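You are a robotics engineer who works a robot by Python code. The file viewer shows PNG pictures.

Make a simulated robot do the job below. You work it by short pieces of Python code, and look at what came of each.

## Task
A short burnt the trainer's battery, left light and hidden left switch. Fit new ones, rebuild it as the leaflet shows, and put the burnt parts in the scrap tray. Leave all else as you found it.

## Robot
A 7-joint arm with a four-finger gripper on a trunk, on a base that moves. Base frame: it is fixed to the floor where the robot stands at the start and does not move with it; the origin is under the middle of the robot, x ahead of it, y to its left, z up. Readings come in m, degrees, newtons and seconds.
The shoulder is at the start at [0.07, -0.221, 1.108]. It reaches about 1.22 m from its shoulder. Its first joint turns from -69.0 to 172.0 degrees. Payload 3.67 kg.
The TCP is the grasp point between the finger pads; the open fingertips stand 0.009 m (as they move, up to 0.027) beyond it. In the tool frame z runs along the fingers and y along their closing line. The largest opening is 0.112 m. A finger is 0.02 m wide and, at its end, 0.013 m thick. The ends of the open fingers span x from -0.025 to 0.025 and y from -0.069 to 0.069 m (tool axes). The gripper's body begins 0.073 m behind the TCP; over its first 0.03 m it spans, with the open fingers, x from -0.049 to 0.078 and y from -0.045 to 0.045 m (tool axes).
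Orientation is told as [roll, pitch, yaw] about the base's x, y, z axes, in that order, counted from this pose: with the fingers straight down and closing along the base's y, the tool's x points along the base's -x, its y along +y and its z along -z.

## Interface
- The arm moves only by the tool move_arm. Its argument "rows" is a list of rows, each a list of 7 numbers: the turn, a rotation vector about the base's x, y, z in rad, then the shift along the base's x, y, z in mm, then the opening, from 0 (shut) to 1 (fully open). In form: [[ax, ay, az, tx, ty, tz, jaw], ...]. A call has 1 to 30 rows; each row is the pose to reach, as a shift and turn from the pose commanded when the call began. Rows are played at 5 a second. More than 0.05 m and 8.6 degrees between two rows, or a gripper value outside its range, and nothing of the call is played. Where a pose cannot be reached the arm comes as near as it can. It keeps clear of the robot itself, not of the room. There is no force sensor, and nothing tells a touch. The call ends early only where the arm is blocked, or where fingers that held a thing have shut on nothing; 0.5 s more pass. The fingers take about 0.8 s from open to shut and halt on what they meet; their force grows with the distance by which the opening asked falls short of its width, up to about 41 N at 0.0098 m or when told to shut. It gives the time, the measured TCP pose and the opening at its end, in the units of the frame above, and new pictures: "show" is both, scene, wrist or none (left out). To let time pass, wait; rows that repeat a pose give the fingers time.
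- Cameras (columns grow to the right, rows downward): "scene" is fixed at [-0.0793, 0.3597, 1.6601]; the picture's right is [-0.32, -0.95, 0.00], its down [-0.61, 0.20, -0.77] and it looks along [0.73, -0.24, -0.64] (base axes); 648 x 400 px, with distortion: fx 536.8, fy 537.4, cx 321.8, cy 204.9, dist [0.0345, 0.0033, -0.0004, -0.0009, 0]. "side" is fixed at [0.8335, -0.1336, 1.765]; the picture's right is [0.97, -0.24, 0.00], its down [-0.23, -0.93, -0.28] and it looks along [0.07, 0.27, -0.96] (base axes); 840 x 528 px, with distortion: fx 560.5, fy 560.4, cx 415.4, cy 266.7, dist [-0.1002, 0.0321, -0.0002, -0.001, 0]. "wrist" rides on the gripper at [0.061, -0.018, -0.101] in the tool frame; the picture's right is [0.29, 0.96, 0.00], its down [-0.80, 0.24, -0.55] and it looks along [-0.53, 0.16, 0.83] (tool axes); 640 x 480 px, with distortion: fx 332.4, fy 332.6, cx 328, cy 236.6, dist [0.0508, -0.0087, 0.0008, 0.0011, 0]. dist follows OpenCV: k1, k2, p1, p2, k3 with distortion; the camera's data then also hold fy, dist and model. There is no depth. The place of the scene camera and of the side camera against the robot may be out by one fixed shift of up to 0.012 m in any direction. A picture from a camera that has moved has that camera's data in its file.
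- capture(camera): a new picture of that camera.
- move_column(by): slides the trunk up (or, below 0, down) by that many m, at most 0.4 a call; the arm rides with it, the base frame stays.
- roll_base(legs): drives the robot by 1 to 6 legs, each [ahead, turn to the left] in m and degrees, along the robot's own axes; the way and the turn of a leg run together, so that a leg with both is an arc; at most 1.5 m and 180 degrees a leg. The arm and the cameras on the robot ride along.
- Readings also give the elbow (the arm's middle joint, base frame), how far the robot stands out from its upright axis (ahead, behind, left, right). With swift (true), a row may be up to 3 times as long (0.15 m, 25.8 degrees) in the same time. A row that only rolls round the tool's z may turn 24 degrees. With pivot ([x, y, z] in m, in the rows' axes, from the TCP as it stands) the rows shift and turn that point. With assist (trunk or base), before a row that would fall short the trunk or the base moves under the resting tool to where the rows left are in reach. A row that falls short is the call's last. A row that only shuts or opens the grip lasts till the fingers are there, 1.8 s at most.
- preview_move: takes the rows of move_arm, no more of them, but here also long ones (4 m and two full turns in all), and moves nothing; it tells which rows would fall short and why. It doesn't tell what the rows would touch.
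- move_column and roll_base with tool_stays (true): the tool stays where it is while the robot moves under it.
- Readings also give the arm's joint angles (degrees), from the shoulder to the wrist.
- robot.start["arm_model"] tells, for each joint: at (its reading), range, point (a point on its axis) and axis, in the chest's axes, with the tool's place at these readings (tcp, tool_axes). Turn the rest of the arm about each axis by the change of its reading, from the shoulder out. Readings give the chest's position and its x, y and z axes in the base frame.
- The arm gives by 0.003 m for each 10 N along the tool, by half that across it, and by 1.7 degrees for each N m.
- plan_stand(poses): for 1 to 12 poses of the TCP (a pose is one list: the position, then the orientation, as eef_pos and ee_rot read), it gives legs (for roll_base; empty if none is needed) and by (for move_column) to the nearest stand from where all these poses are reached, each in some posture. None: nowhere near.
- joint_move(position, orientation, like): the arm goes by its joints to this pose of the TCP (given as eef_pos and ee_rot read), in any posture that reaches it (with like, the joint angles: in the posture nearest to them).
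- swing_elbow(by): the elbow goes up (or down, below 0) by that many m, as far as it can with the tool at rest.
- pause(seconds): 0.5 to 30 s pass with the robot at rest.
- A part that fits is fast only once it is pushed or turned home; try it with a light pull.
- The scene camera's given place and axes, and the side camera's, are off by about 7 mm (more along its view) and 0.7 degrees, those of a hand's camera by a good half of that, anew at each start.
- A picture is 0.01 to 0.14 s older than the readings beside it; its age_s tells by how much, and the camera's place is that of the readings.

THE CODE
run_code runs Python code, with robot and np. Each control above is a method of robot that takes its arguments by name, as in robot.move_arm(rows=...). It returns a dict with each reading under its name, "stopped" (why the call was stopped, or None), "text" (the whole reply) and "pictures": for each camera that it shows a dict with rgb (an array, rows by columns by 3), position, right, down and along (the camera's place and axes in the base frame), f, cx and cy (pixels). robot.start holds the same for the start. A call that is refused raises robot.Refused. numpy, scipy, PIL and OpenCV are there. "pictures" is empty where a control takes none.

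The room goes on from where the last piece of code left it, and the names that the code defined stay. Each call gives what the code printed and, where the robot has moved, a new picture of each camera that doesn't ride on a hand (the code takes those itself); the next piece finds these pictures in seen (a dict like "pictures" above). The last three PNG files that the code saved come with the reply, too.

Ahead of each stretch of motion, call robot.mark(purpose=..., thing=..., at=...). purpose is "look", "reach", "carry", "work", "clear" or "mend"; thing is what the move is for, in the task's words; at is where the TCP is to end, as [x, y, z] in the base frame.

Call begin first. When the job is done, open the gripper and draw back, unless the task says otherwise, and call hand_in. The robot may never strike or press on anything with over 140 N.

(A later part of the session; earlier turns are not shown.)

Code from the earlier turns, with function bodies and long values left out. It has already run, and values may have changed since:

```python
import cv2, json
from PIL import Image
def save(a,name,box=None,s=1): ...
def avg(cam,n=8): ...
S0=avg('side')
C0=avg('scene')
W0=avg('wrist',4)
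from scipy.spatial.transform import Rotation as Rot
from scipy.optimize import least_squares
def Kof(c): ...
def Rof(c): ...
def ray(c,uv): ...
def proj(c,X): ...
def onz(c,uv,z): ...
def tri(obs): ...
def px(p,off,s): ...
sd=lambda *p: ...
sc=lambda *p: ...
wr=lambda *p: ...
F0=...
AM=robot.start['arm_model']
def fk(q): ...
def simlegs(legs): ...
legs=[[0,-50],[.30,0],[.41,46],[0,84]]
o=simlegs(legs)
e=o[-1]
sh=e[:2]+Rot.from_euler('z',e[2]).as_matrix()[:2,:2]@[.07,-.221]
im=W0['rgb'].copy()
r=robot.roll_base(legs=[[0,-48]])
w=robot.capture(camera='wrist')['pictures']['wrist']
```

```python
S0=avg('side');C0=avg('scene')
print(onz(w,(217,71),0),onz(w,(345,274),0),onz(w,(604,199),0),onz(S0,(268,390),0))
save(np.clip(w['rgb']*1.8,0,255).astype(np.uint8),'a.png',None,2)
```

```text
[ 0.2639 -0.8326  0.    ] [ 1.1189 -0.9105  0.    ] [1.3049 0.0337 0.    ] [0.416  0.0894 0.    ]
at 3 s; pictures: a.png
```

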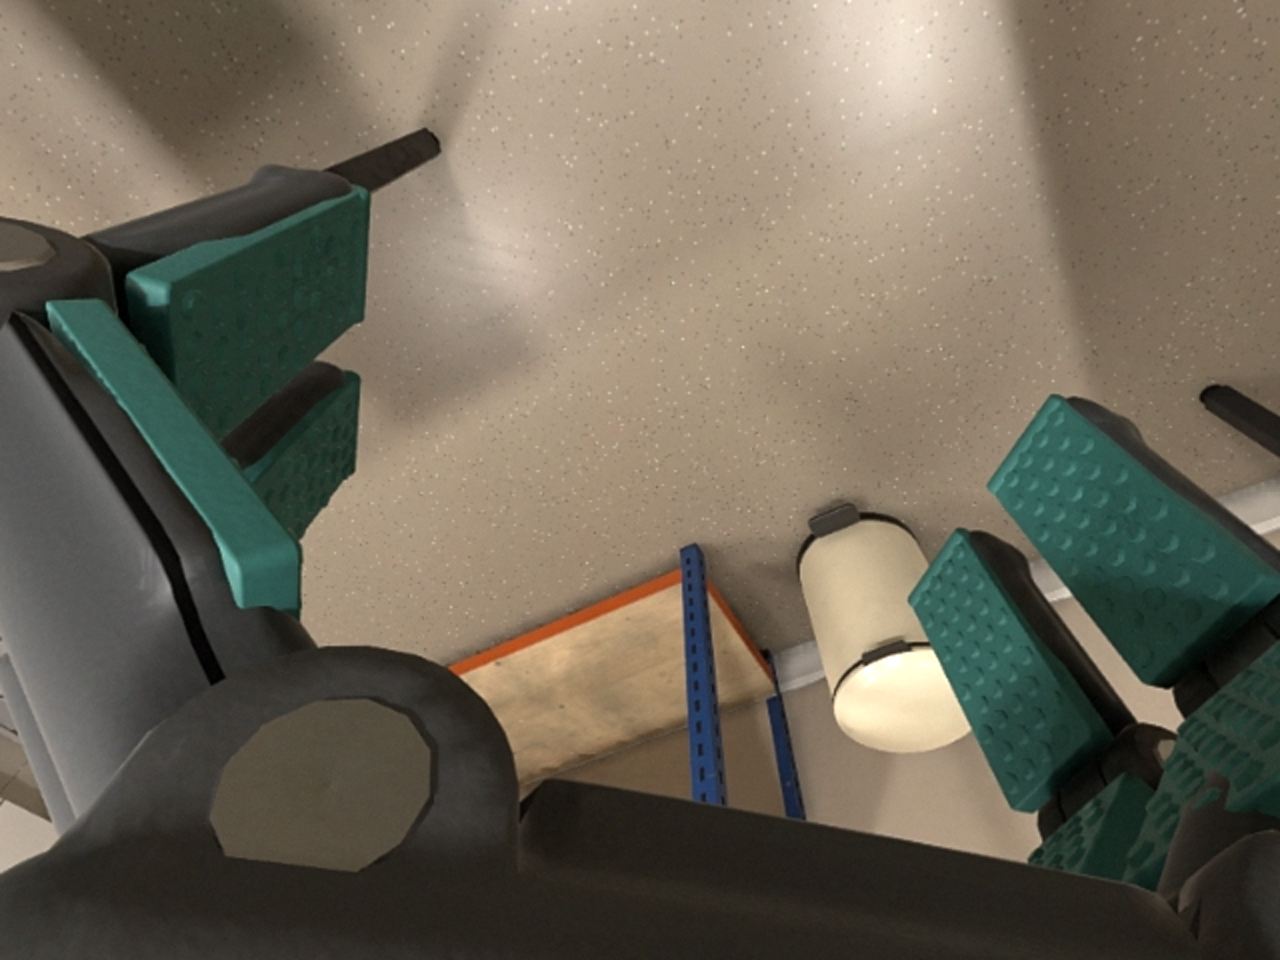

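```python
r=robot.roll_base(legs=[[.27,0],[.43,45],[0,84]]);print(r['text'])
WP={}
def snap(name,n=3,s=2,gain=1.3,fn=None):
    d=avg('wrist',n); d['pos']=np.array(r['eef_pos']); d['rot']=np.array(r['ee_rot']); d['open']=r['opening']; WP[name]=d
    save(np.clip(d['rgb']*gain,0,255).astype(np.uint8),fn or name+'.png',None,s); return d
snap('w1');
```

```text
clock: 10.6
eef_pos: [0.7117, 0.2302, 0.9744]
ee_rot: [0.0, -0.1, 80.7]
opening: 0.1119
joint angles: [152.0, -0.2, 19.7, 116.1, -14.6, -38.2, 29.2]
elbow: [0.8112, -0.0795, 1.5489]
trunk travel left (down, up): [-0.556, 0.284]
robot x, y, heading: [0.5546, -0.3822, 80.6]
stands out: [0.702, 0.28, 0.3, 0.3]
chest position: [0.5531, -0.384, 1.108]
chest axes: [[0.1612, 0.9869, -0.0001], [-0.9869, 0.1612, 0.0001], [0.0001, 0.0001, 1.0]]
at 11 s; pictures: scene, side, w1.png
```

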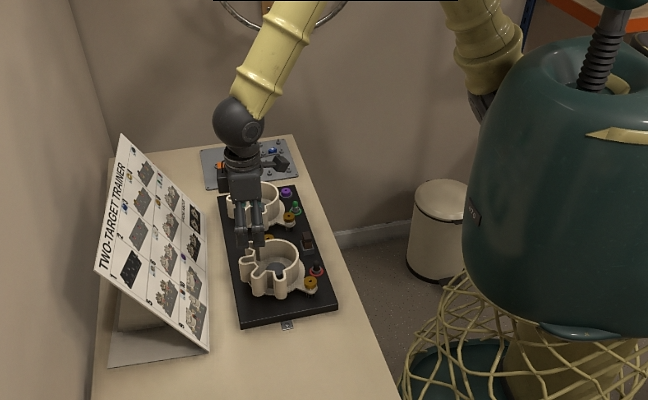

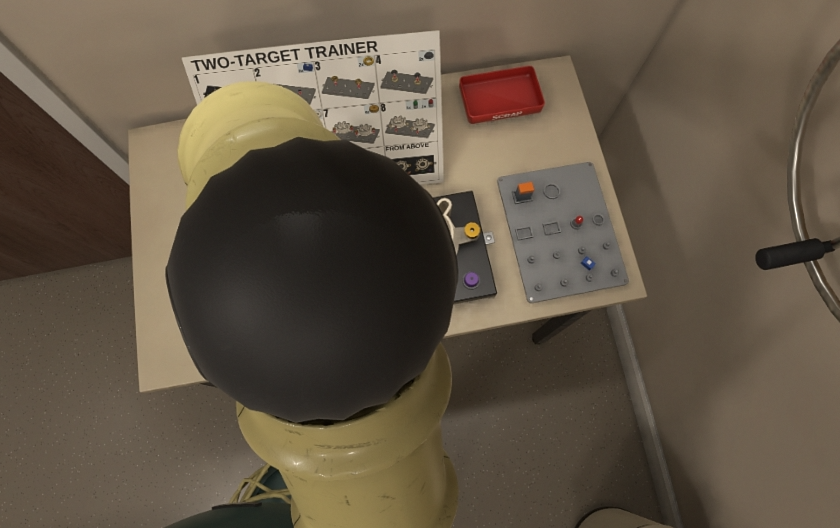

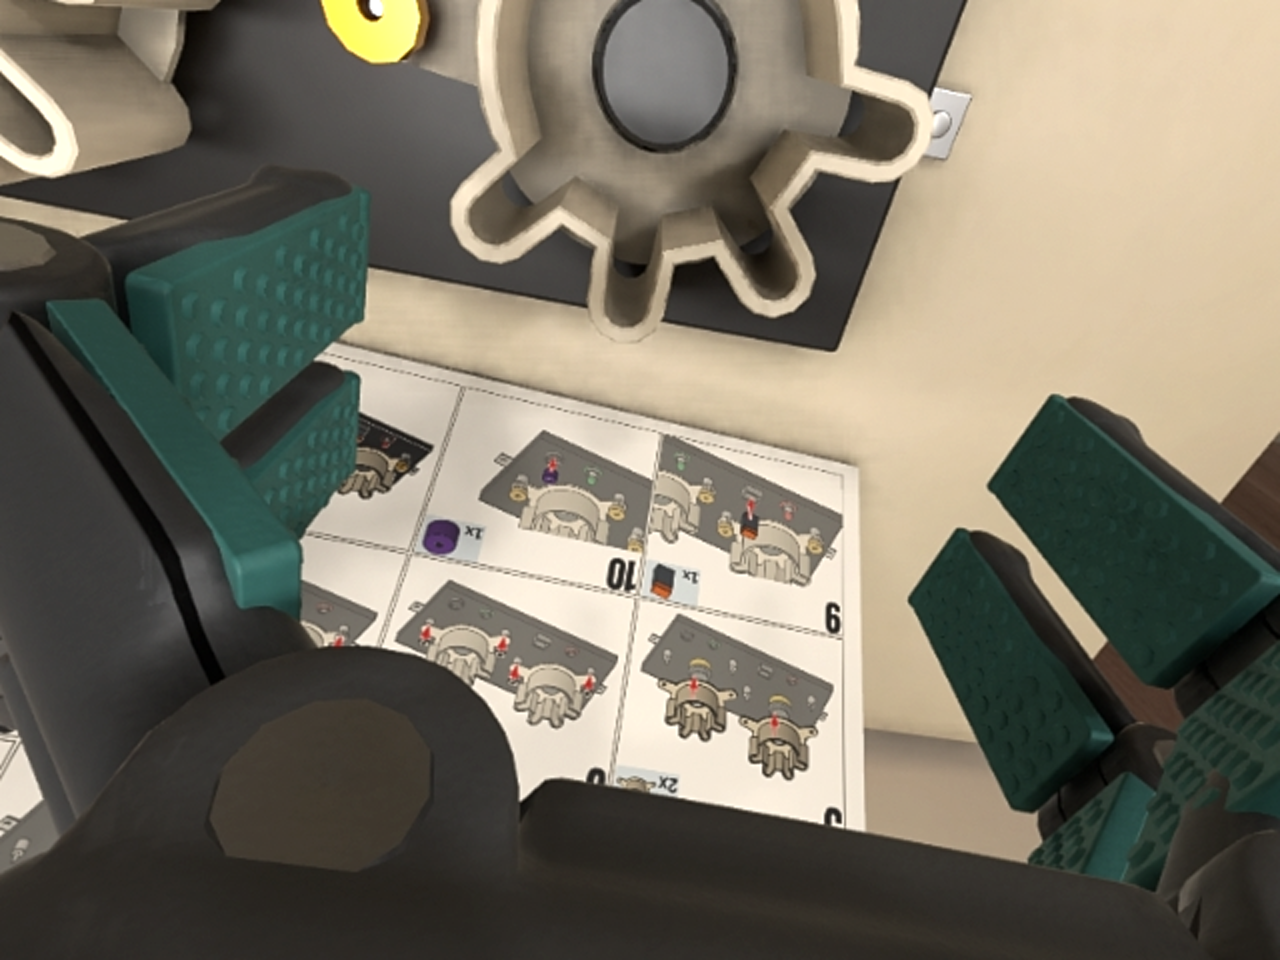

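```python
R0=np.diag([-1.,1,-1])
def Rt(rpy): return Rot.from_euler('xyz',rpy,degrees=True)
def toolR(rpy): return Rt(rpy).as_matrix()@R0
cmd={'p':np.array(r['eef_pos']),'R':Rt(r['ee_rot']),'j':1.0}
OPEN=.112
def plan(wps,v=.2,w=40,blend=.03,vend=None):
    """wps: (pos, yaw or rpy or Rot, opening in m or None). smooth path, rows relative to the commanded pose"""
    P=[cmd['p']];Rs=[cmd['R']];J=[cmd['j']]
    for p,o,j in wps:
        P.append(P[-1] if p is None else np.array(p,float))
        Rs.append(Rs[-1] if o is None else o if isinstance(o,Rot) else Rt([0,0,o]) if np.isscalar(o) else Rt(o))
        J.append(J[-1] if j is None else min(1,j/OPEN))
    vs=v if hasattr(v,'__len__') else [v]*len(wps)
    T=[max(np.linalg.norm(P[i+1]-P[i])/vs[i],np.degrees((Rs[i+1]*Rs[i].inv()).magnitude())/w,abs(J[i+1]-J[i])*.8,.02) for i in range(len(wps))]
    rows=[];
    for i,t in enumerate(T):
        n=max(1,int(np.ceil(t/.2-1e-6)));dr=(Rs[i+1]*Rs[i].inv()).as_rotvec()
        for k in range(1,n+1):
            s=k/n;rows.append((P[i]+(P[i+1]-P[i])*s,Rot.from_rotvec(dr*s)*Rs[i],J[i]+(J[i+1]-J[i])*s))
    return rows
def rel(rows): return [[*map(float,(R*cmd['R'].inv()).as_rotvec()),*map(float,(p-cmd['p'])*1000),float(np.clip(j,0,1))] for p,R,j in rows]
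def play(rows,quiet=False):
    global r
    i=0
    while i<len(rows):
        ch=rows[i:i+30]
        for k,(p,R,j) in enumerate(ch):
            if (R*cmd['R'].inv()).magnitude()>np.radians(170) and k>0: ch=ch[:k];break
        r=robot.move_arm(rows=rel(ch));i+=len(ch)
        cmd.update(p=ch[-1][0].copy(),R=ch[-1][1],j=ch[-1][2])
        if r['stopped']: print('STOPPED',r['text']);raise RuntimeError('stopped')
    if not quiet: print('t',r['clock'],'pos',r['eef_pos'],'err mm',((np.array(r['eef_pos'])-cmd['p'])*1000).round(1),'rot',r['ee_rot'],'open',r['opening'],'q',r['joint angles'])
    return r
def go(*wps,**k): return play(plan(wps,**k))
def prev(*wps,**k): print(robot.preview_move(rows=rel(plan(wps,**k))[:30])['text'])
Rl=Rot.from_euler('z',86,degrees=True)*Rot.from_euler('y',-38,degrees=True)
pl=np.array([.785,.265,.985])
def camat(p,R):
    M=R.as_matrix()@R0;M0=toolR(WP['w1']['rot']);c=dict(WP['w1'])
    for k in('right','down','along'): c[k]=M@M0.T@c[k]
    c['position']=p+M@M0.T@(c['position']-c['pos']);return c
LC=np.array([[0.6061,0.5158,1.0177],[1.0195,0.4572,1.0189],[0.586,0.3684,0.7553],[0.9995,0.311,0.7562]])
print(proj(camat(pl,Rl),LC),camat(pl,Rl)['position'])
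prev((pl,Rl,None))
```

```text
[[ 446.8704  370.6986]
 [ -14.6984  283.3199]
 [ 566.9472   82.5211]
 [  45.3128 -163.2074]] [0.7952 0.1531 1.0269]
every row is in reach
at 11 s; pictures: scene, side
```

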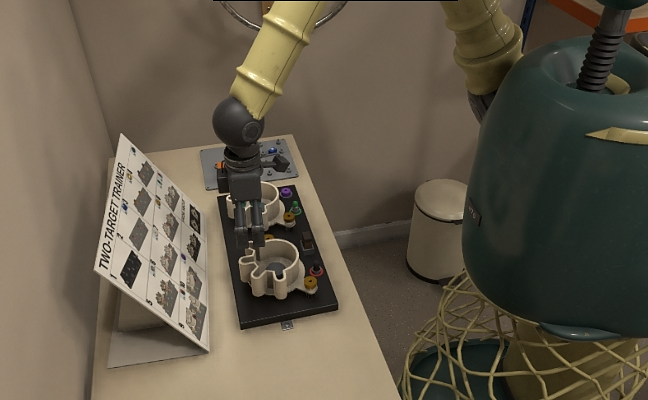

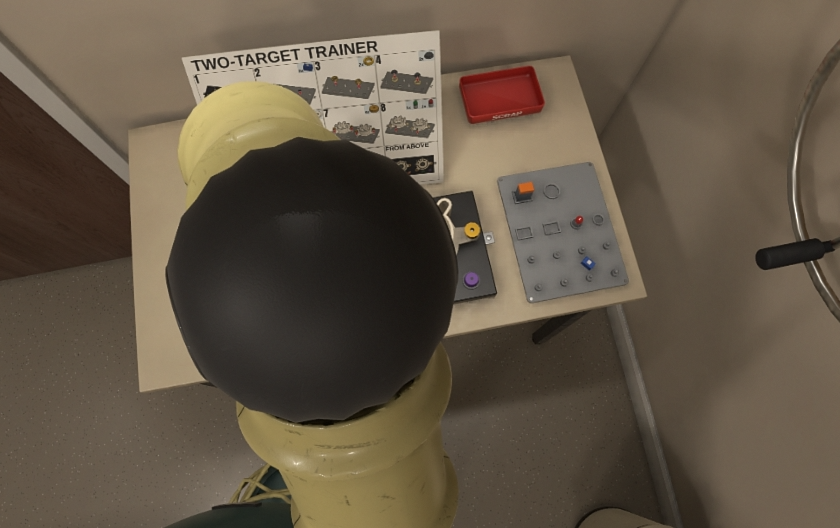

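```python
def panel(i,j):
    u=(j+.5)/4*.94+.03;v=.11+(i+.5)/3*.86
    return (1-v)*(LC[0]*(1-u)+LC[1]*u)+v*(LC[2]*(1-u)+LC[3]*u)
for pl,yaw,t in [([.85,.22,.975],84,28),([.83,.2,.975],78,30),([.81,.2,.975],72,32)]:
    Rl=Rot.from_euler('z',yaw,degrees=True)*Rot.from_euler('y',-t,degrees=True)
    print(proj(camat(np.array(pl),Rl),[panel(i,j) for i in range(3) for j in range(4)]).round().reshape(3,8))
```

```text
[[467. 358. 382. 339. 289. 319. 185. 298.]
 [487. 280. 403. 258. 312. 233. 210. 206.]
 [508. 202. 425. 177. 335. 148. 234. 115.]]
[[473. 352. 386. 335. 295. 317. 199. 300.]
 [491. 274. 403. 255. 313. 236. 217. 216.]
 [510. 195. 422. 175. 331. 153. 234. 130.]]
[[487. 343. 394. 326. 302. 311. 210. 295.]
 [504. 262. 409. 246. 316. 230. 222. 214.]
 [522. 178. 425. 163. 330. 147. 234. 130.]]
at 11 s; pictures: none, as the robot has not moved
```

```python
pl=np.array([.825,.2,.975]);Rl=Rot.from_euler('z',72,degrees=True)*Rot.from_euler('y',-38,degrees=True)
robot.mark(purpose='look',thing='leaflet',at=pl.tolist())
go((pl,Rl,None),w=35)
d=snap('leaf',6)
def rect(c,o,ex,ey,W,H,gain=1.3):
    u,v=np.meshgrid(np.arange(W),np.arange(H));X=o+u[...,None]*ex+v[...,None]*ey
    Y=(X-c['position'])@Rof(c);x=Y[...,0]/Y[...,2];y=Y[...,1]/Y[...,2];k1,k2,p1,p2,_=c['dist'];r2=x*x+y*y;f=1+k1*r2+k2*r2*r2
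    mx=c['f']*(x*f+2*p1*x*y+p2*(r2+2*x*x))+c['cx'];my=c['fy']*(y*f+p1*(r2+2*y*y)+2*p2*x*y)+c['cy']
    mx[(Y[...,2]<=0)|(r2>3)]=-9
    return np.clip(cv2.remap(c['rgb'],mx.astype('f4'),my.astype('f4'),cv2.INTER_CUBIC)*gain,0,255).astype(np.uint8)
save(rect(d,LC[0],(LC[1]-LC[0])/1600,(LC[2]-LC[0])/1150,1650,1200),'a.png')
```

```text
t 14.2 pos [0.8255, 0.1986, 0.977] err mm [ 0.5 -1.4  2. ] rot [0.2, -37.9, 71.8] open 0.1119 q [144.5, 36.1, 34.6, 138.8, -116.3, -55.9, 112.0]
at 14 s; pictures: scene, side, leaf.png, a.png
```

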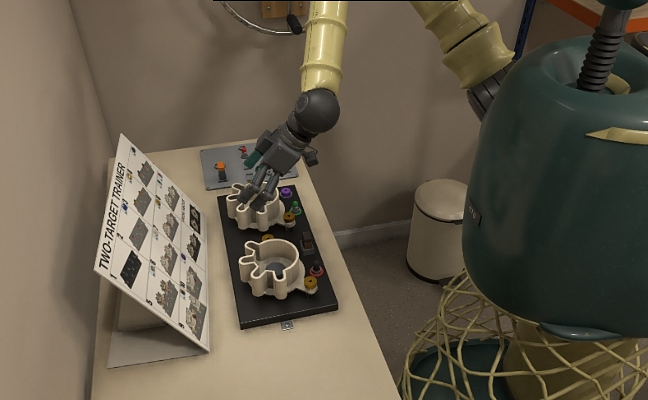

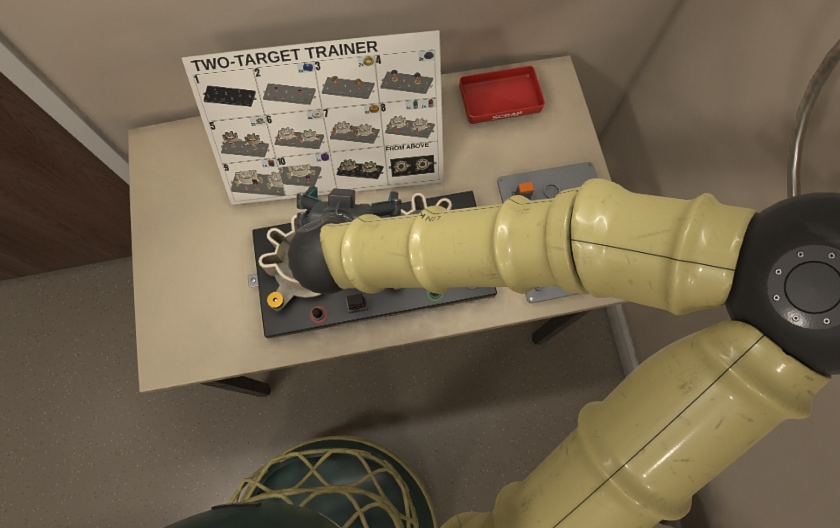

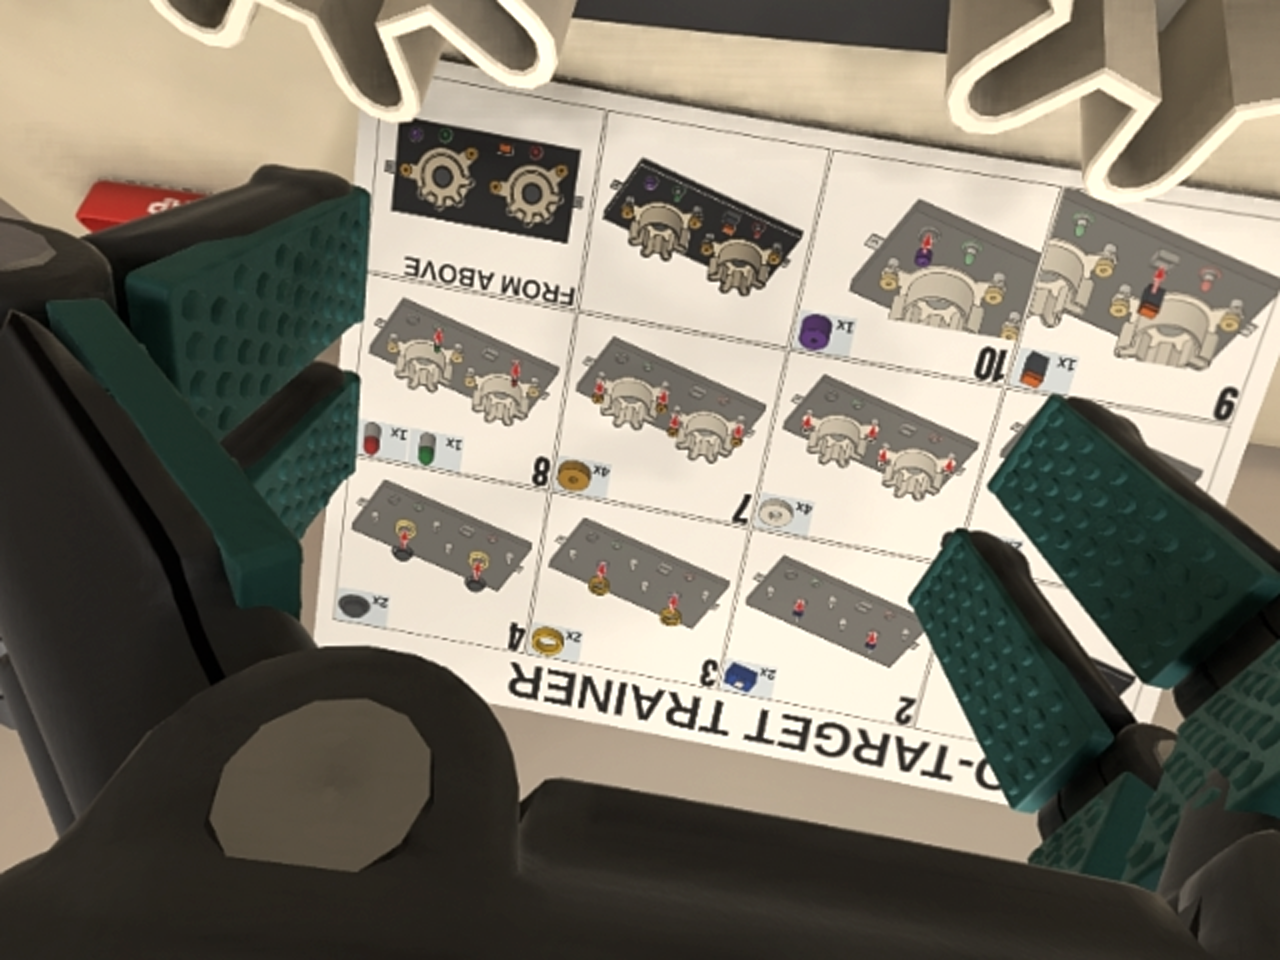

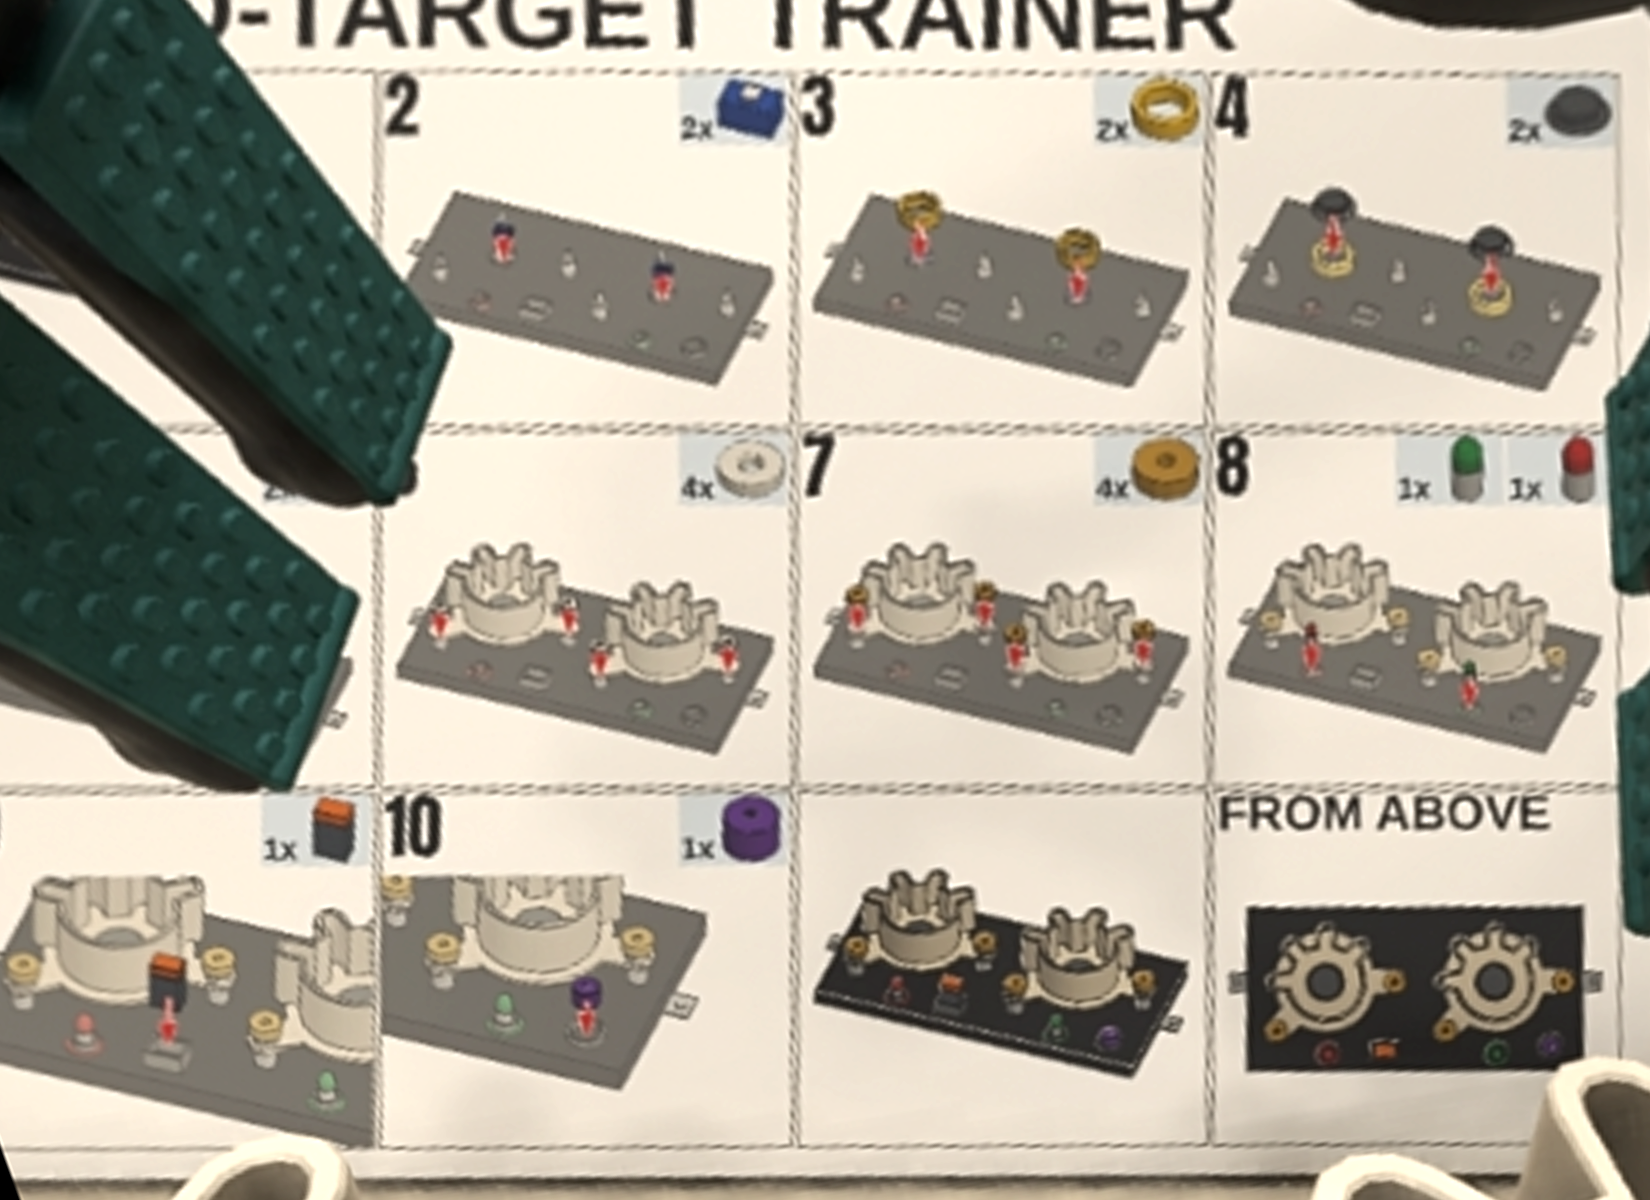

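```python
robot.mark(purpose='reach',thing='burnt battery',at=[.785,.105,.825])
go(([.795,.11,.95],45,None),w=35);snap('b1')
go(([.785,.105,.885],-3.3,.06),w=38);snap('b2');print(r['elbow'],r['chest position'])
```

```text
t 16.1 pos [0.7948, 0.1092, 0.9492] err mm [-0.2 -0.8 -0.8] rot [0.1, 0.3, 45.0] open 0.1119 q [141.4, 39.6, 39.5, 133.3, -67.2, -57.7, 105.3]
t 18.0 pos [0.7866, 0.1058, 0.8834] err mm [ 1.6  0.8 -1.6] rot [-0.1, 0.0, -3.5] open 0.06 q [140.1, 30.8, 30.9, 134.5, -71.2, -44.7, 157.3]
[1.0815, -0.0759, 1.4394] [0.5525, -0.3842, 1.1082]
at 18 s; pictures: scene, side, b1.png, b2.png
```

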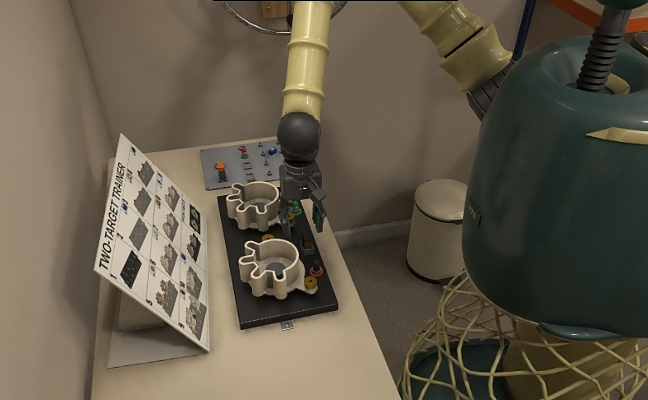

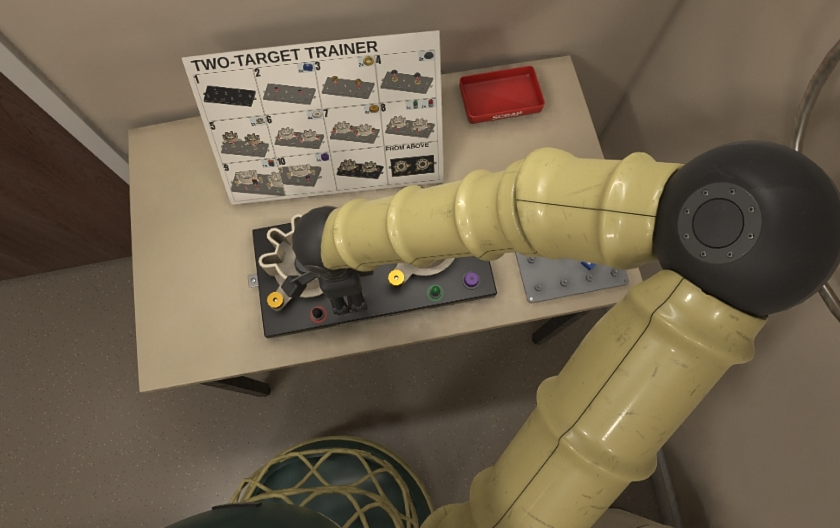

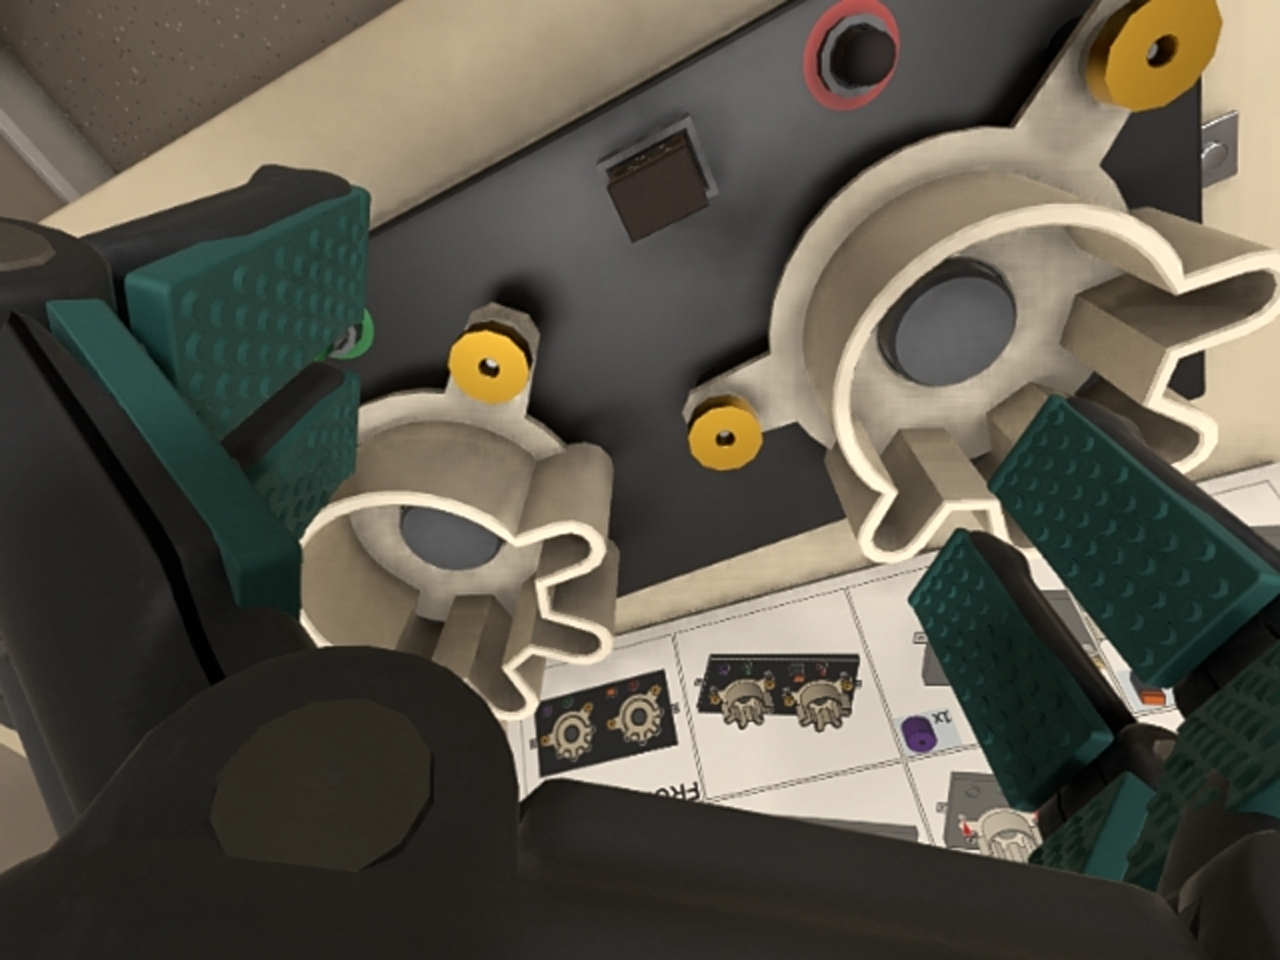

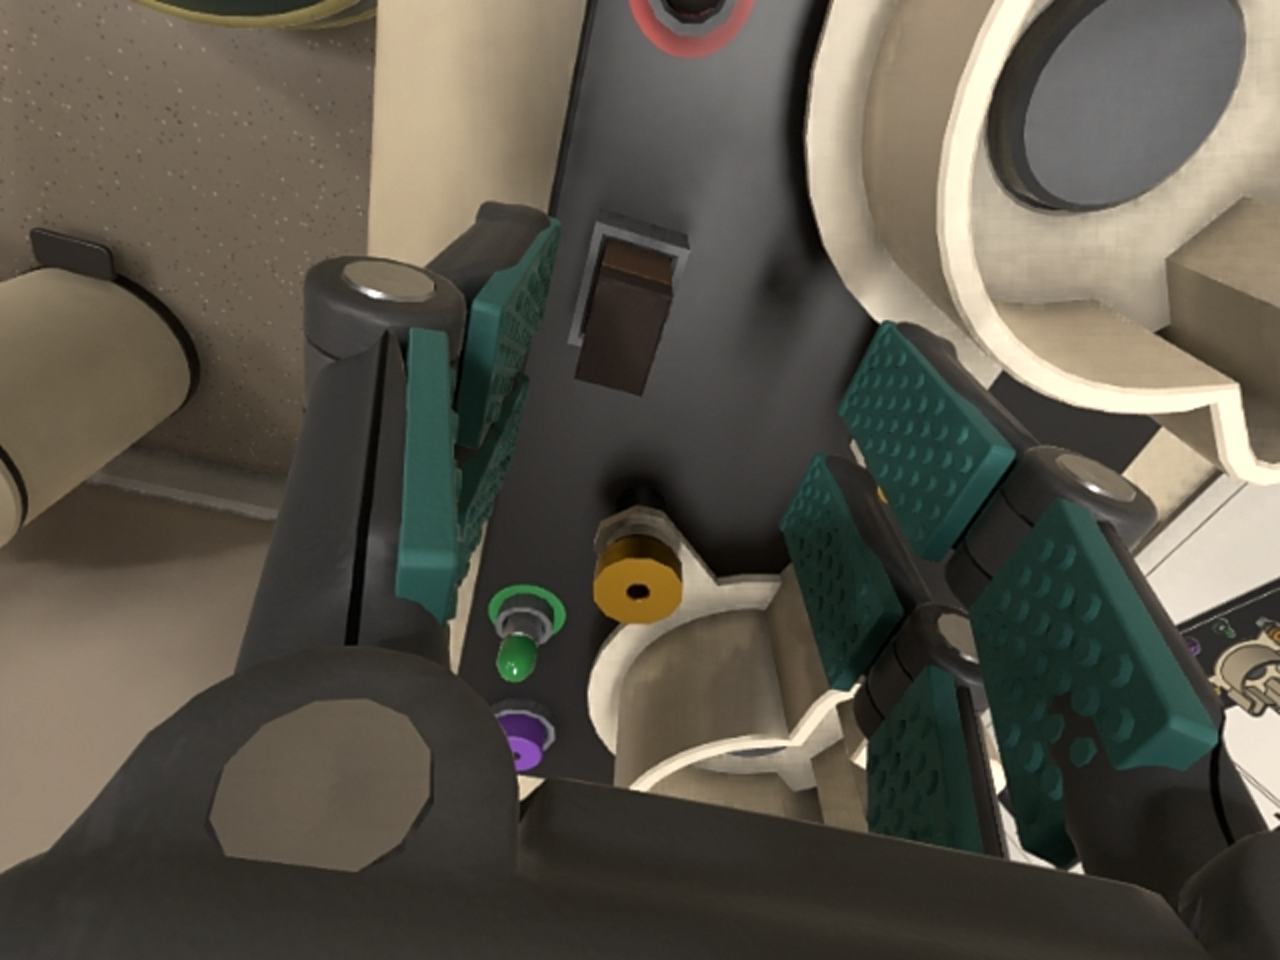

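```python
W0['pos']=np.array(robot.start['eef_pos']);W0['rot']=np.array(robot.start['ee_rot']);WP['w0']=W0
h=lambda *p:px(p,(0,0),2)
OBS={}
def add(v,**k):
    for n,p in k.items(): OBS[(v,n)]=h(*p)
add('b1',nutL1=(1162,50),nutL2=(725,438),nutR1=(489,367),tFL=(686,146),tBL=(709,205),tBR=(633,242),tFR=(607,186),hFL=(690,118),hBL=(718,194),hFR=(598,163),g32=(847,588),g33=(675,634),g22=(906,760),g23=(703,797))
add('b2',nutR1=(638,591),tFL=(600,271),tBL=(672,294),tBR=(642,395),tFR=(575,378),hFL=(596,222),hBL=(689,251),hFR=(569,344),buz=(515,755))
add('w1',nutL2=(372,5),bBL=(836,349),g31=(660,433),g32=(463,387),g21=(638,598),g22=(410,553))
add('leaf',g31=(1061,187),g32=(831,150),g33=(606,111),g21=(1005,390),g22=(789,350),g23=(578,311))
def sheet(keys,fn='a.png',R=12,s=9,cols=7):
    T=[]
    for v,n in keys:
        u=OBS[(v,n)];im=(WP[v] if v in WP else {'S':S0,'C':C0}[v])['rgb'];N=2*R*s
        M=np.array([[s,0,N/2-s*u[0]],[0,s,N/2-s*u[1]]]);t=cv2.warpAffine(im,M,(N,N),flags=cv2.INTER_CUBIC).astype(float)
        t=np.clip(t*240/max(np.percentile(t,99),60),0,255).astype(np.uint8)
        cv2.drawMarker(t,(N//2,N//2),(255,0,0),cv2.MARKER_CROSS,18,1);cv2.putText(t,v+' '+n,(3,14),0,.5,(0,255,0),1);T.append(t)
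    while len(T)%cols:T.append(T[0]*0)
    Image.fromarray(np.vstack([np.hstack(T[i:i+cols]) for i in range(0,len(T),cols)])).save(fn)
sheet(list(OBS))
for k,c in WP.items():
    M=toolR(c['rot']);print(k,M.T@(c['position']-c['pos']),Rot.from_matrix(M.T@Rof(c)).as_rotvec(degrees=True))
```

```text
w1 [ 0.0616 -0.018  -0.1013] [-28.8104 -21.4144  70.9968]
leaf [ 0.0614 -0.0177 -0.1012] [-28.9155 -21.526   71.0719]
b1 [ 0.0618 -0.018  -0.101 ] [-29.0108 -21.4328  71.0697]
b2 [ 0.0615 -0.0215 -0.1025] [-28.9087 -21.4993  71.0273]
w0 [ 0.0613 -0.0194 -0.1016] [-29.0037 -21.4522  70.9823]
at 18 s; pictures: a.png
```

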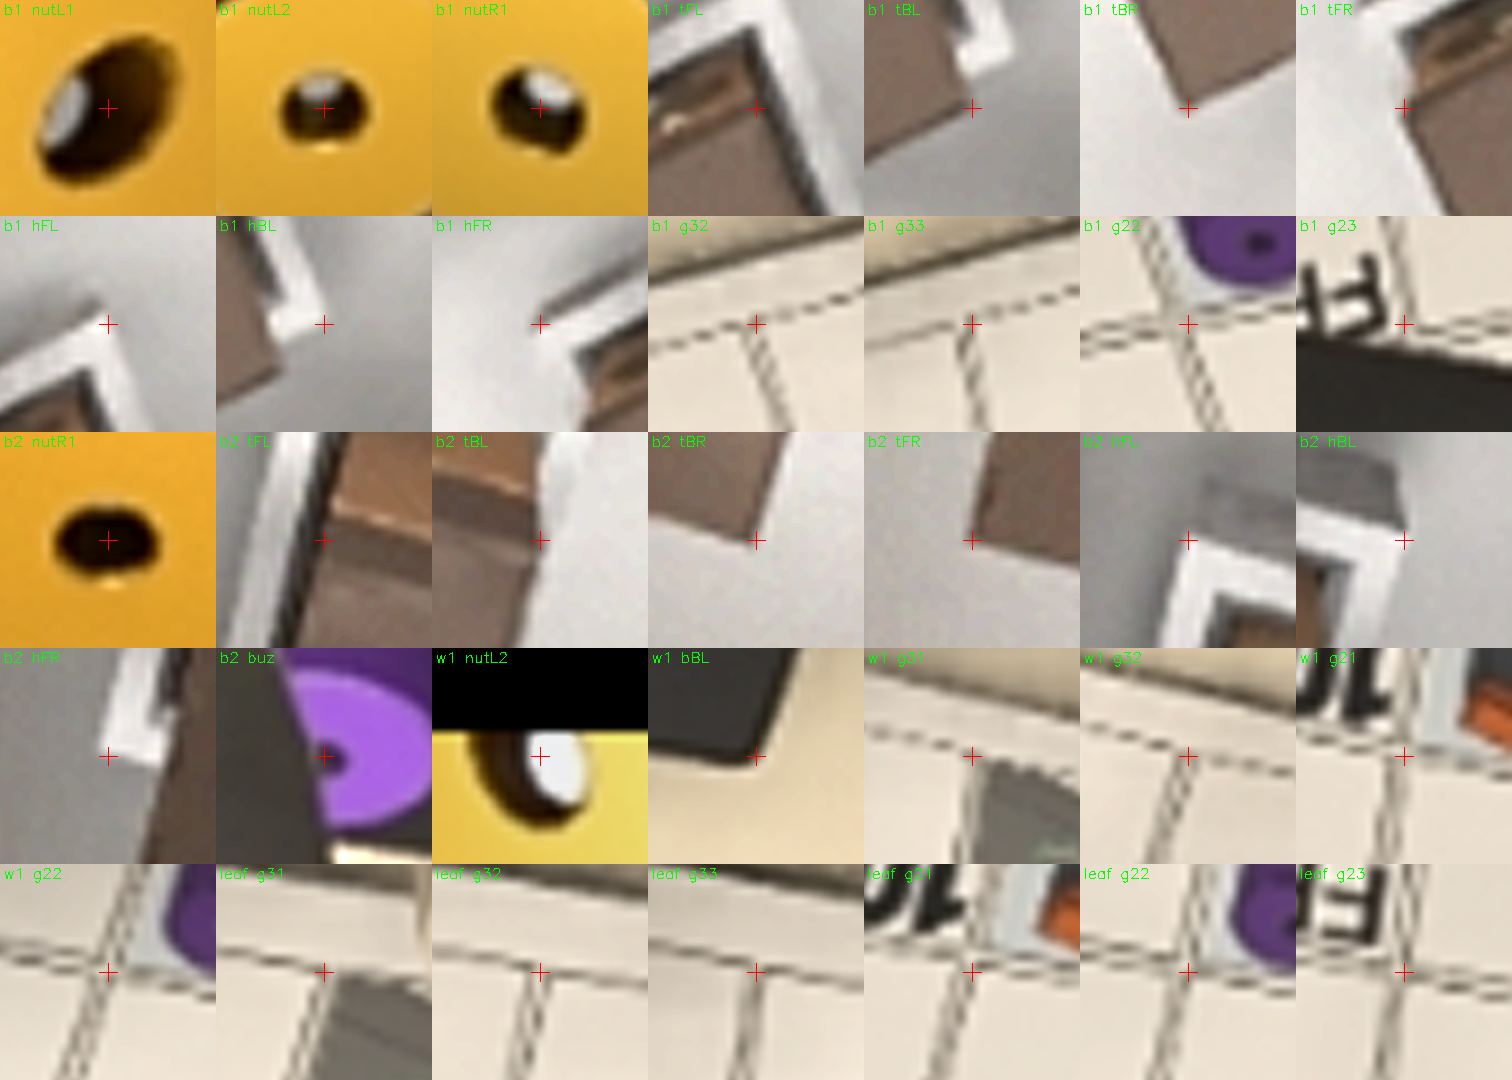

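```python
c=robot.capture(camera='wrist');print({k:v for k,v in c.items() if k!='pictures'});print({k:v for k,v in c['pictures']['wrist'].items() if k!='rgb'});print(WP['b2']['position'])
c=robot.preview_move(rows=[[0,0,0,0,0,0,cmd['j']]]);print(c)
print([a for a in dir(robot) if not a.startswith('_')])
print(r['text'])
```

```text
{'stopped': None, 'text': 'taken', 'taken': ''}
{'position': array([0.7239, 0.0883, 0.9859]), 'right': array([-0.2289,  0.9734, -0.0017]), 'down': array([0.8101, 0.1914, 0.5541]), 'along': array([ 0.5397,  0.1254, -0.8324]), 'f': 332.4, 'cx': 328.0, 'cy': 236.6, 'fy': 332.6, 'dist': array([ 0.0508, -0.0087,  0.0008,  0.0011,  0.    ]), 'model': 'radial', 'age_s': 0.048}
[0.7239 0.0883 0.9859]
{'stopped': None, 'text': 'every row is in reach', 'every row is in reach': '', 'pictures': {}}
['Refused', 'start']
clock: 18.0
eef_pos: [0.7866, 0.1058, 0.8834]
ee_rot: [-0.1, 0.0, -3.5]
opening: 0.06
joint angles: [140.1, 30.8, 30.9, 134.5, -71.2, -44.7, 157.3]
elbow: [1.0815, -0.0759, 1.4394]
joints allow a turn about the tool's z of: [110.0, -330.0]
trunk travel left (down, up): [-0.556, 0.284]
robot x, y, heading: [0.5546, -0.3822, 80.6]
stands out: [0.578, 0.28, 0.3, 0.565]
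chest position: [0.5525, -0.3842, 1.1082]
chest axes: [[0.1612, 0.9869, -0.0001], [-0.9869, 0.1612, 0.0003], [0.0003, 0.0, 1.0]]
at 18 s; pictures: scene, side
```

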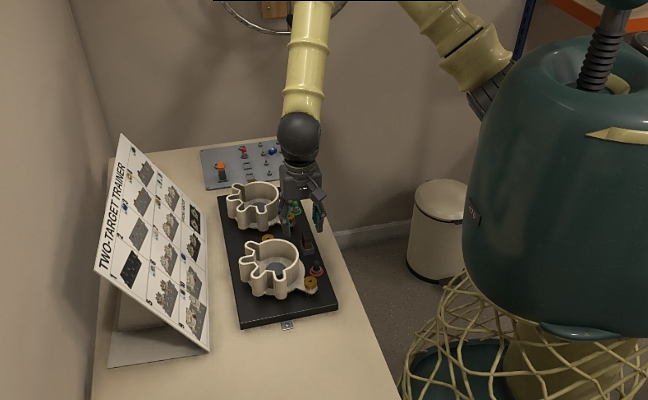

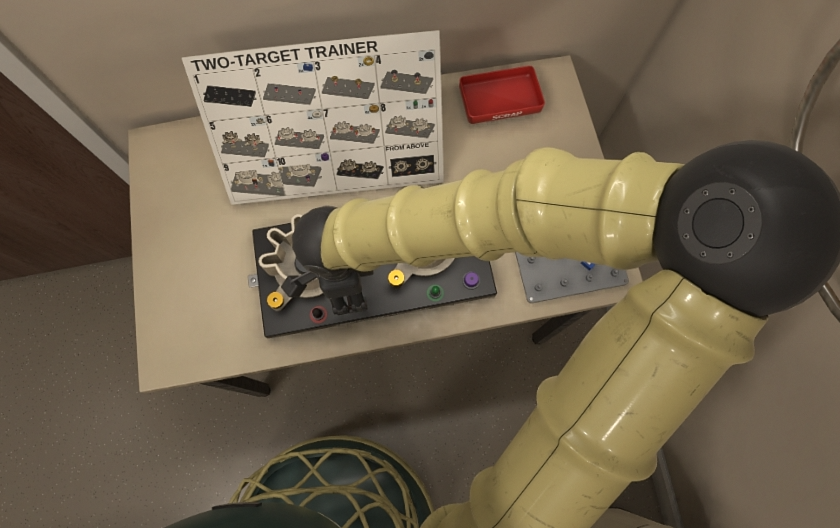

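```python
WP['w1']['cmd']=np.array([0.7117,0.2302,0.9744]);WP['leaf']['cmd']=np.array([.825,.2,.975]);WP['b1']['cmd']=np.array([.795,.11,.95]);WP['b2']['cmd']=np.array([.785,.105,.885])
def snap(name,n=3,s=2,gain=1.3,fn=None):
    d=avg('wrist',n); d['pos']=np.array(r['eef_pos']); d['rot']=np.array(r['ee_rot']); d['open']=r['opening']; d['cmd']=cmd['p'].copy(); d['cmdR']=cmd['R']; WP[name]=d
    save(np.clip(d['rgb']*gain,0,255).astype(np.uint8),fn or name+'.png',None,s); return d
def nudge(v,n,dx,dy): OBS[(v,n)]=OBS[(v,n)]+np.array([dx,dy])/9
for a in [('b1','tBL',-3,0),('b1','tFR',-3,4),('b1','hFL',0,-12),('b1','hBL',5,0),('b1','hFR',-5,3),('b1','g32',-7,-2),('b1','g33',-9,0),('b1','g22',-4,2),('b1','g23',3,6),('b2','tFL',4,18),('b2','tBL',2,25),('b2','tBR',-3,5),('b2','tFR',0,2),('b2','hFL',-1,-8),('b2','hBL',4,-6),('b2','hFR',-10,-3),('b2','buz',0,3),('b2','nutR1',-2,2),('w1','nutL2',-9,5),('w1','bBL',-2,12),('w1','g21',-8,-8),('w1','g22',2,-7),('leaf','g22',4,-7),('leaf','g21',0,-4)]: nudge(*a)
for k,v in F0.items():
    if k in('obat','oled','gled','nled','brL'):continue
    for c,u in zip(('S','C','w0'),v):
        if u is not None: OBS[(c,k)]=u
OBS[('w0','tBL')]=wr(497,783);OBS[('w0','tBR')]=wr(444,856);OBS[('w0','tFR')]=wr(386,838)
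for n,p in dict(g32=(806,850),g33=(1064,821),g22=(776,660),g23=(1047,633)).items(): OBS[('S',n)]=px(p,(175,20),5)
FO=[(.1119,-1,0,(368,193)),(.1119,-1,1,(363,321)),(.1119,-1,2,(358,375)),(.1119,-1,3,(355,474)),(.1119,1,0,(1053,396)),(.1119,1,1,(988,485)),(.1119,1,2,(958,529)),(.1119,1,3,(909,600)),
(.06,-1,0,(559,223)),(.06,-1,2,(528,377)),(.06,1,0,(884,322)),(.06,1,1,(838,410)),(.06,1,2,(818,456)),(.06,1,3,(779,527))]
T0=np.array([.0613,-.0182,-.1012]);RC0=Rot.from_rotvec([-28.93,-21.465,71.03],degrees=True).as_matrix()
def mk(c,p,R):
    d=dict(c);d['position']=p;d['right'],d['down'],d['along']=R.T;return d
def fproj(c,p,R,X):
    Y=(X-p)@R;x=Y[...,0]/Y[...,2];y=Y[...,1]/Y[...,2];k1,k2,p1,p2,_=c['dist'];r2=x*x+y*y;f=1+k1*r2+k2*r2*r2
    return np.stack([c['f']*(x*f+2*p1*x*y+p2*(r2+2*x*x))+c['cx'],c['fy']*(y*f+p1*(r2+2*y*y)+2*p2*x*y)+c['cy']],-1)
rv=lambda v:Rot.from_rotvec(v).as_matrix()
CAM={};PT={};HE={}
def BA(verbose=True):
    views=sorted({v for v,n in OBS});raw={v:(WP[v] if v in WP else {'S':S0,'C':C0}[v]) for v in views}
    names=[n for n in sorted({n for v,n in OBS}) if sum((v,n) in OBS for v in views)>1]
    X0=np.array([tri([(raw[v],OBS[(v,n)]) for v in views if (v,n) in OBS])[0] for n in names])
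    ops=sorted({f[0] for f in FO});nv=len(views);RR={v:Rof(raw[v]) for v in views}
    idx={v:[i for i,n in enumerate(names) if (v,n) in OBS] for v in views};U={v:np.array([OBS[(v,names[i])] for i in idx[v]]).reshape(-1,2) for v in views}
    def un(x):
        x=x*1e-3;return x[:3],x[3:6],x[6:9],x[9:12],x[12:12+len(ops)],x[12+len(ops):12+len(ops)+6*nv].reshape(-1,6),X0+x[12+len(ops)+6*nv:].reshape(-1,3)
    def res(x,out=None):
        dt,dr,off,ab,zt,V,X=un(x);T=T0+dt;RC=rv(dr)@RC0;E=[dt/.003,dr/.005,off/.0015,ab/np.array([.002,.002,.0005])]
        for v,d in zip(views,V):
            c=raw[v]
            if v in WP:
                M0=RR[v]@RC0.T;p0=c['position']-M0@T0;M=rv(d[3:])@M0;p=p0+d[:3]
                E+=[d[:3]/.001,(p-c['pos'])/.001,d[3:]/.0013]
                if 'cmd' in c:E.append((p-c['cmd']-off)/.0006)
                cp,cR=p+M@T,M@RC
            else:
                cp,cR=c['position']+d[:3],rv(d[3:])@RR[v];E+=[d[:3]/.01,d[3:]/.01];p=M=None
            e=fproj(c,cp,cR,X[idx[v]])-U[v];E.append(e.ravel()/.5)
            if out is not None:
                CAM[v]=mk(c,cp,cR);CAM[v].update(p=p,M=M);out+=[(v,names[i],a.round(1)) for i,a in zip(idx[v],e) if np.abs(a).max()>.9]
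        xs=[.025+ab[0],.005+ab[1],-.005-ab[1],-.025-ab[0]]
        e=fproj(W0,T,RC,np.array([[xs[i],s*(o/2+ab[2]),.015+zt[ops.index(o)]] for o,s,i,u in FO]))-np.array([h(*f[3]) for f in FO]);E.append(e.ravel()/1.2)
        if out is not None: out.append(('finger rms',np.sqrt((e**2).mean())))
        return np.concatenate(E)
    s=least_squares(res,np.zeros(12+len(ops)+6*nv+3*len(names)),loss='soft_l1',f_scale=2);out=[];res(s.x,out)
    dt,dr,off,ab,zt,V,X=un(s.x);HE.update(T=T0+dt,RC=rv(dr)@RC0,off=off);PT.update(zip(names,X))
    sg=np.sqrt(np.diag(np.linalg.inv(s.jac.T@s.jac)))
    print('dt',dt*1e3,sg[:3],'dr',np.degrees(dr),'off',off*1e3,'ab',ab*1e3,'ztip',dict(zip(ops,(.015+zt).round(4))));print(out)
    for n,x,q in zip(names,X,sg[-3*len(names):].reshape(-1,3)):
        if verbose is True or n in verbose: print(n,x,q.round(1))
BA()
```

```text
dt [-5.8499 -4.3511  4.7792] [0.5283 0.4275 1.2828] dr [0.0733 0.2447 0.1299] off [ 0.1371 -0.7931 -0.0364] ab [-0.1482  0.1685  0.4474] ztip {0.06: np.float64(0.0219), 0.1119: np.float64(0.0063)}
[('finger rms', np.float64(0.5947108122081808))]
bBL [0.6279 0.2814 0.7844] [0.9 1.1 2.3]
bBR [1.054  0.2562 0.7832] [2.1 1.7 3.1]
bFL [0.6164 0.0767 0.7828] [0.7 0.9 2.2]
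bFR [1.0409 0.0505 0.7841] [2.1 1.3 3.2]
buz [1.0014 0.0844 0.8029] [1.7 0.9 2. ]
g21 [0.707  0.3806 0.8521] [0.8 2.1 2.1]
g22 [0.8053 0.3684 0.8503] [0.8 1.7 1.8]
g23 [0.9055 0.3557 0.8486] [1.2 2.1 2. ]
g31 [0.7012 0.3397 0.7749] [0.9 1.8 2.4]
g32 [0.8    0.3265 0.7743] [0.8 1.6 2.1]
g33 [0.8999 0.3138 0.7736] [1.3 2.3 2.9]
hBL [0.7738 0.105  0.7991] [0.7 0.7 2.7]
hFL [0.772  0.0792 0.7994] [0.7 0.6 2.6]
hFR [0.8057 0.0769 0.8028] [0.8 0.6 2.3]
nbat [1.1464 0.226  0.8177] [2.5 1.8 3.4]
nsw [1.2272 0.0639 0.7855] [3.4 1.7 4.1]
nutL1 [0.6546 0.1247 0.8288] [0.8 0.7 1.8]
nutL2 [0.8083 0.1777 0.8293] [0.7 0.8 1.6]
nutR1 [0.8685 0.1117 0.8306] [1.  0.7 1.8]
pBL [1.1182 0.2731 0.7681] [2.5 1.9 3.5]
pBR [1.3047 0.2612 0.7689] [3.8 2.3 4.5]
pFL [1.1042 0.0268 0.768 ] [2.6 1.4 3.6]
pFR [1.2892 0.015  0.7705] [4.1 1.8 4.7]
tBL [0.7781 0.1006 0.8284] [0.6 0.6 1.8]
tBR [0.8036 0.0987 0.8301] [0.7 0.6 1.8]
tFL [0.7768 0.0832 0.8273] [0.6 0.5 2.1]
tFR [0.8028 0.0814 0.8295] [0.7 0.6 1.7]
at 18 s; pictures: none, as the robot has not moved
```

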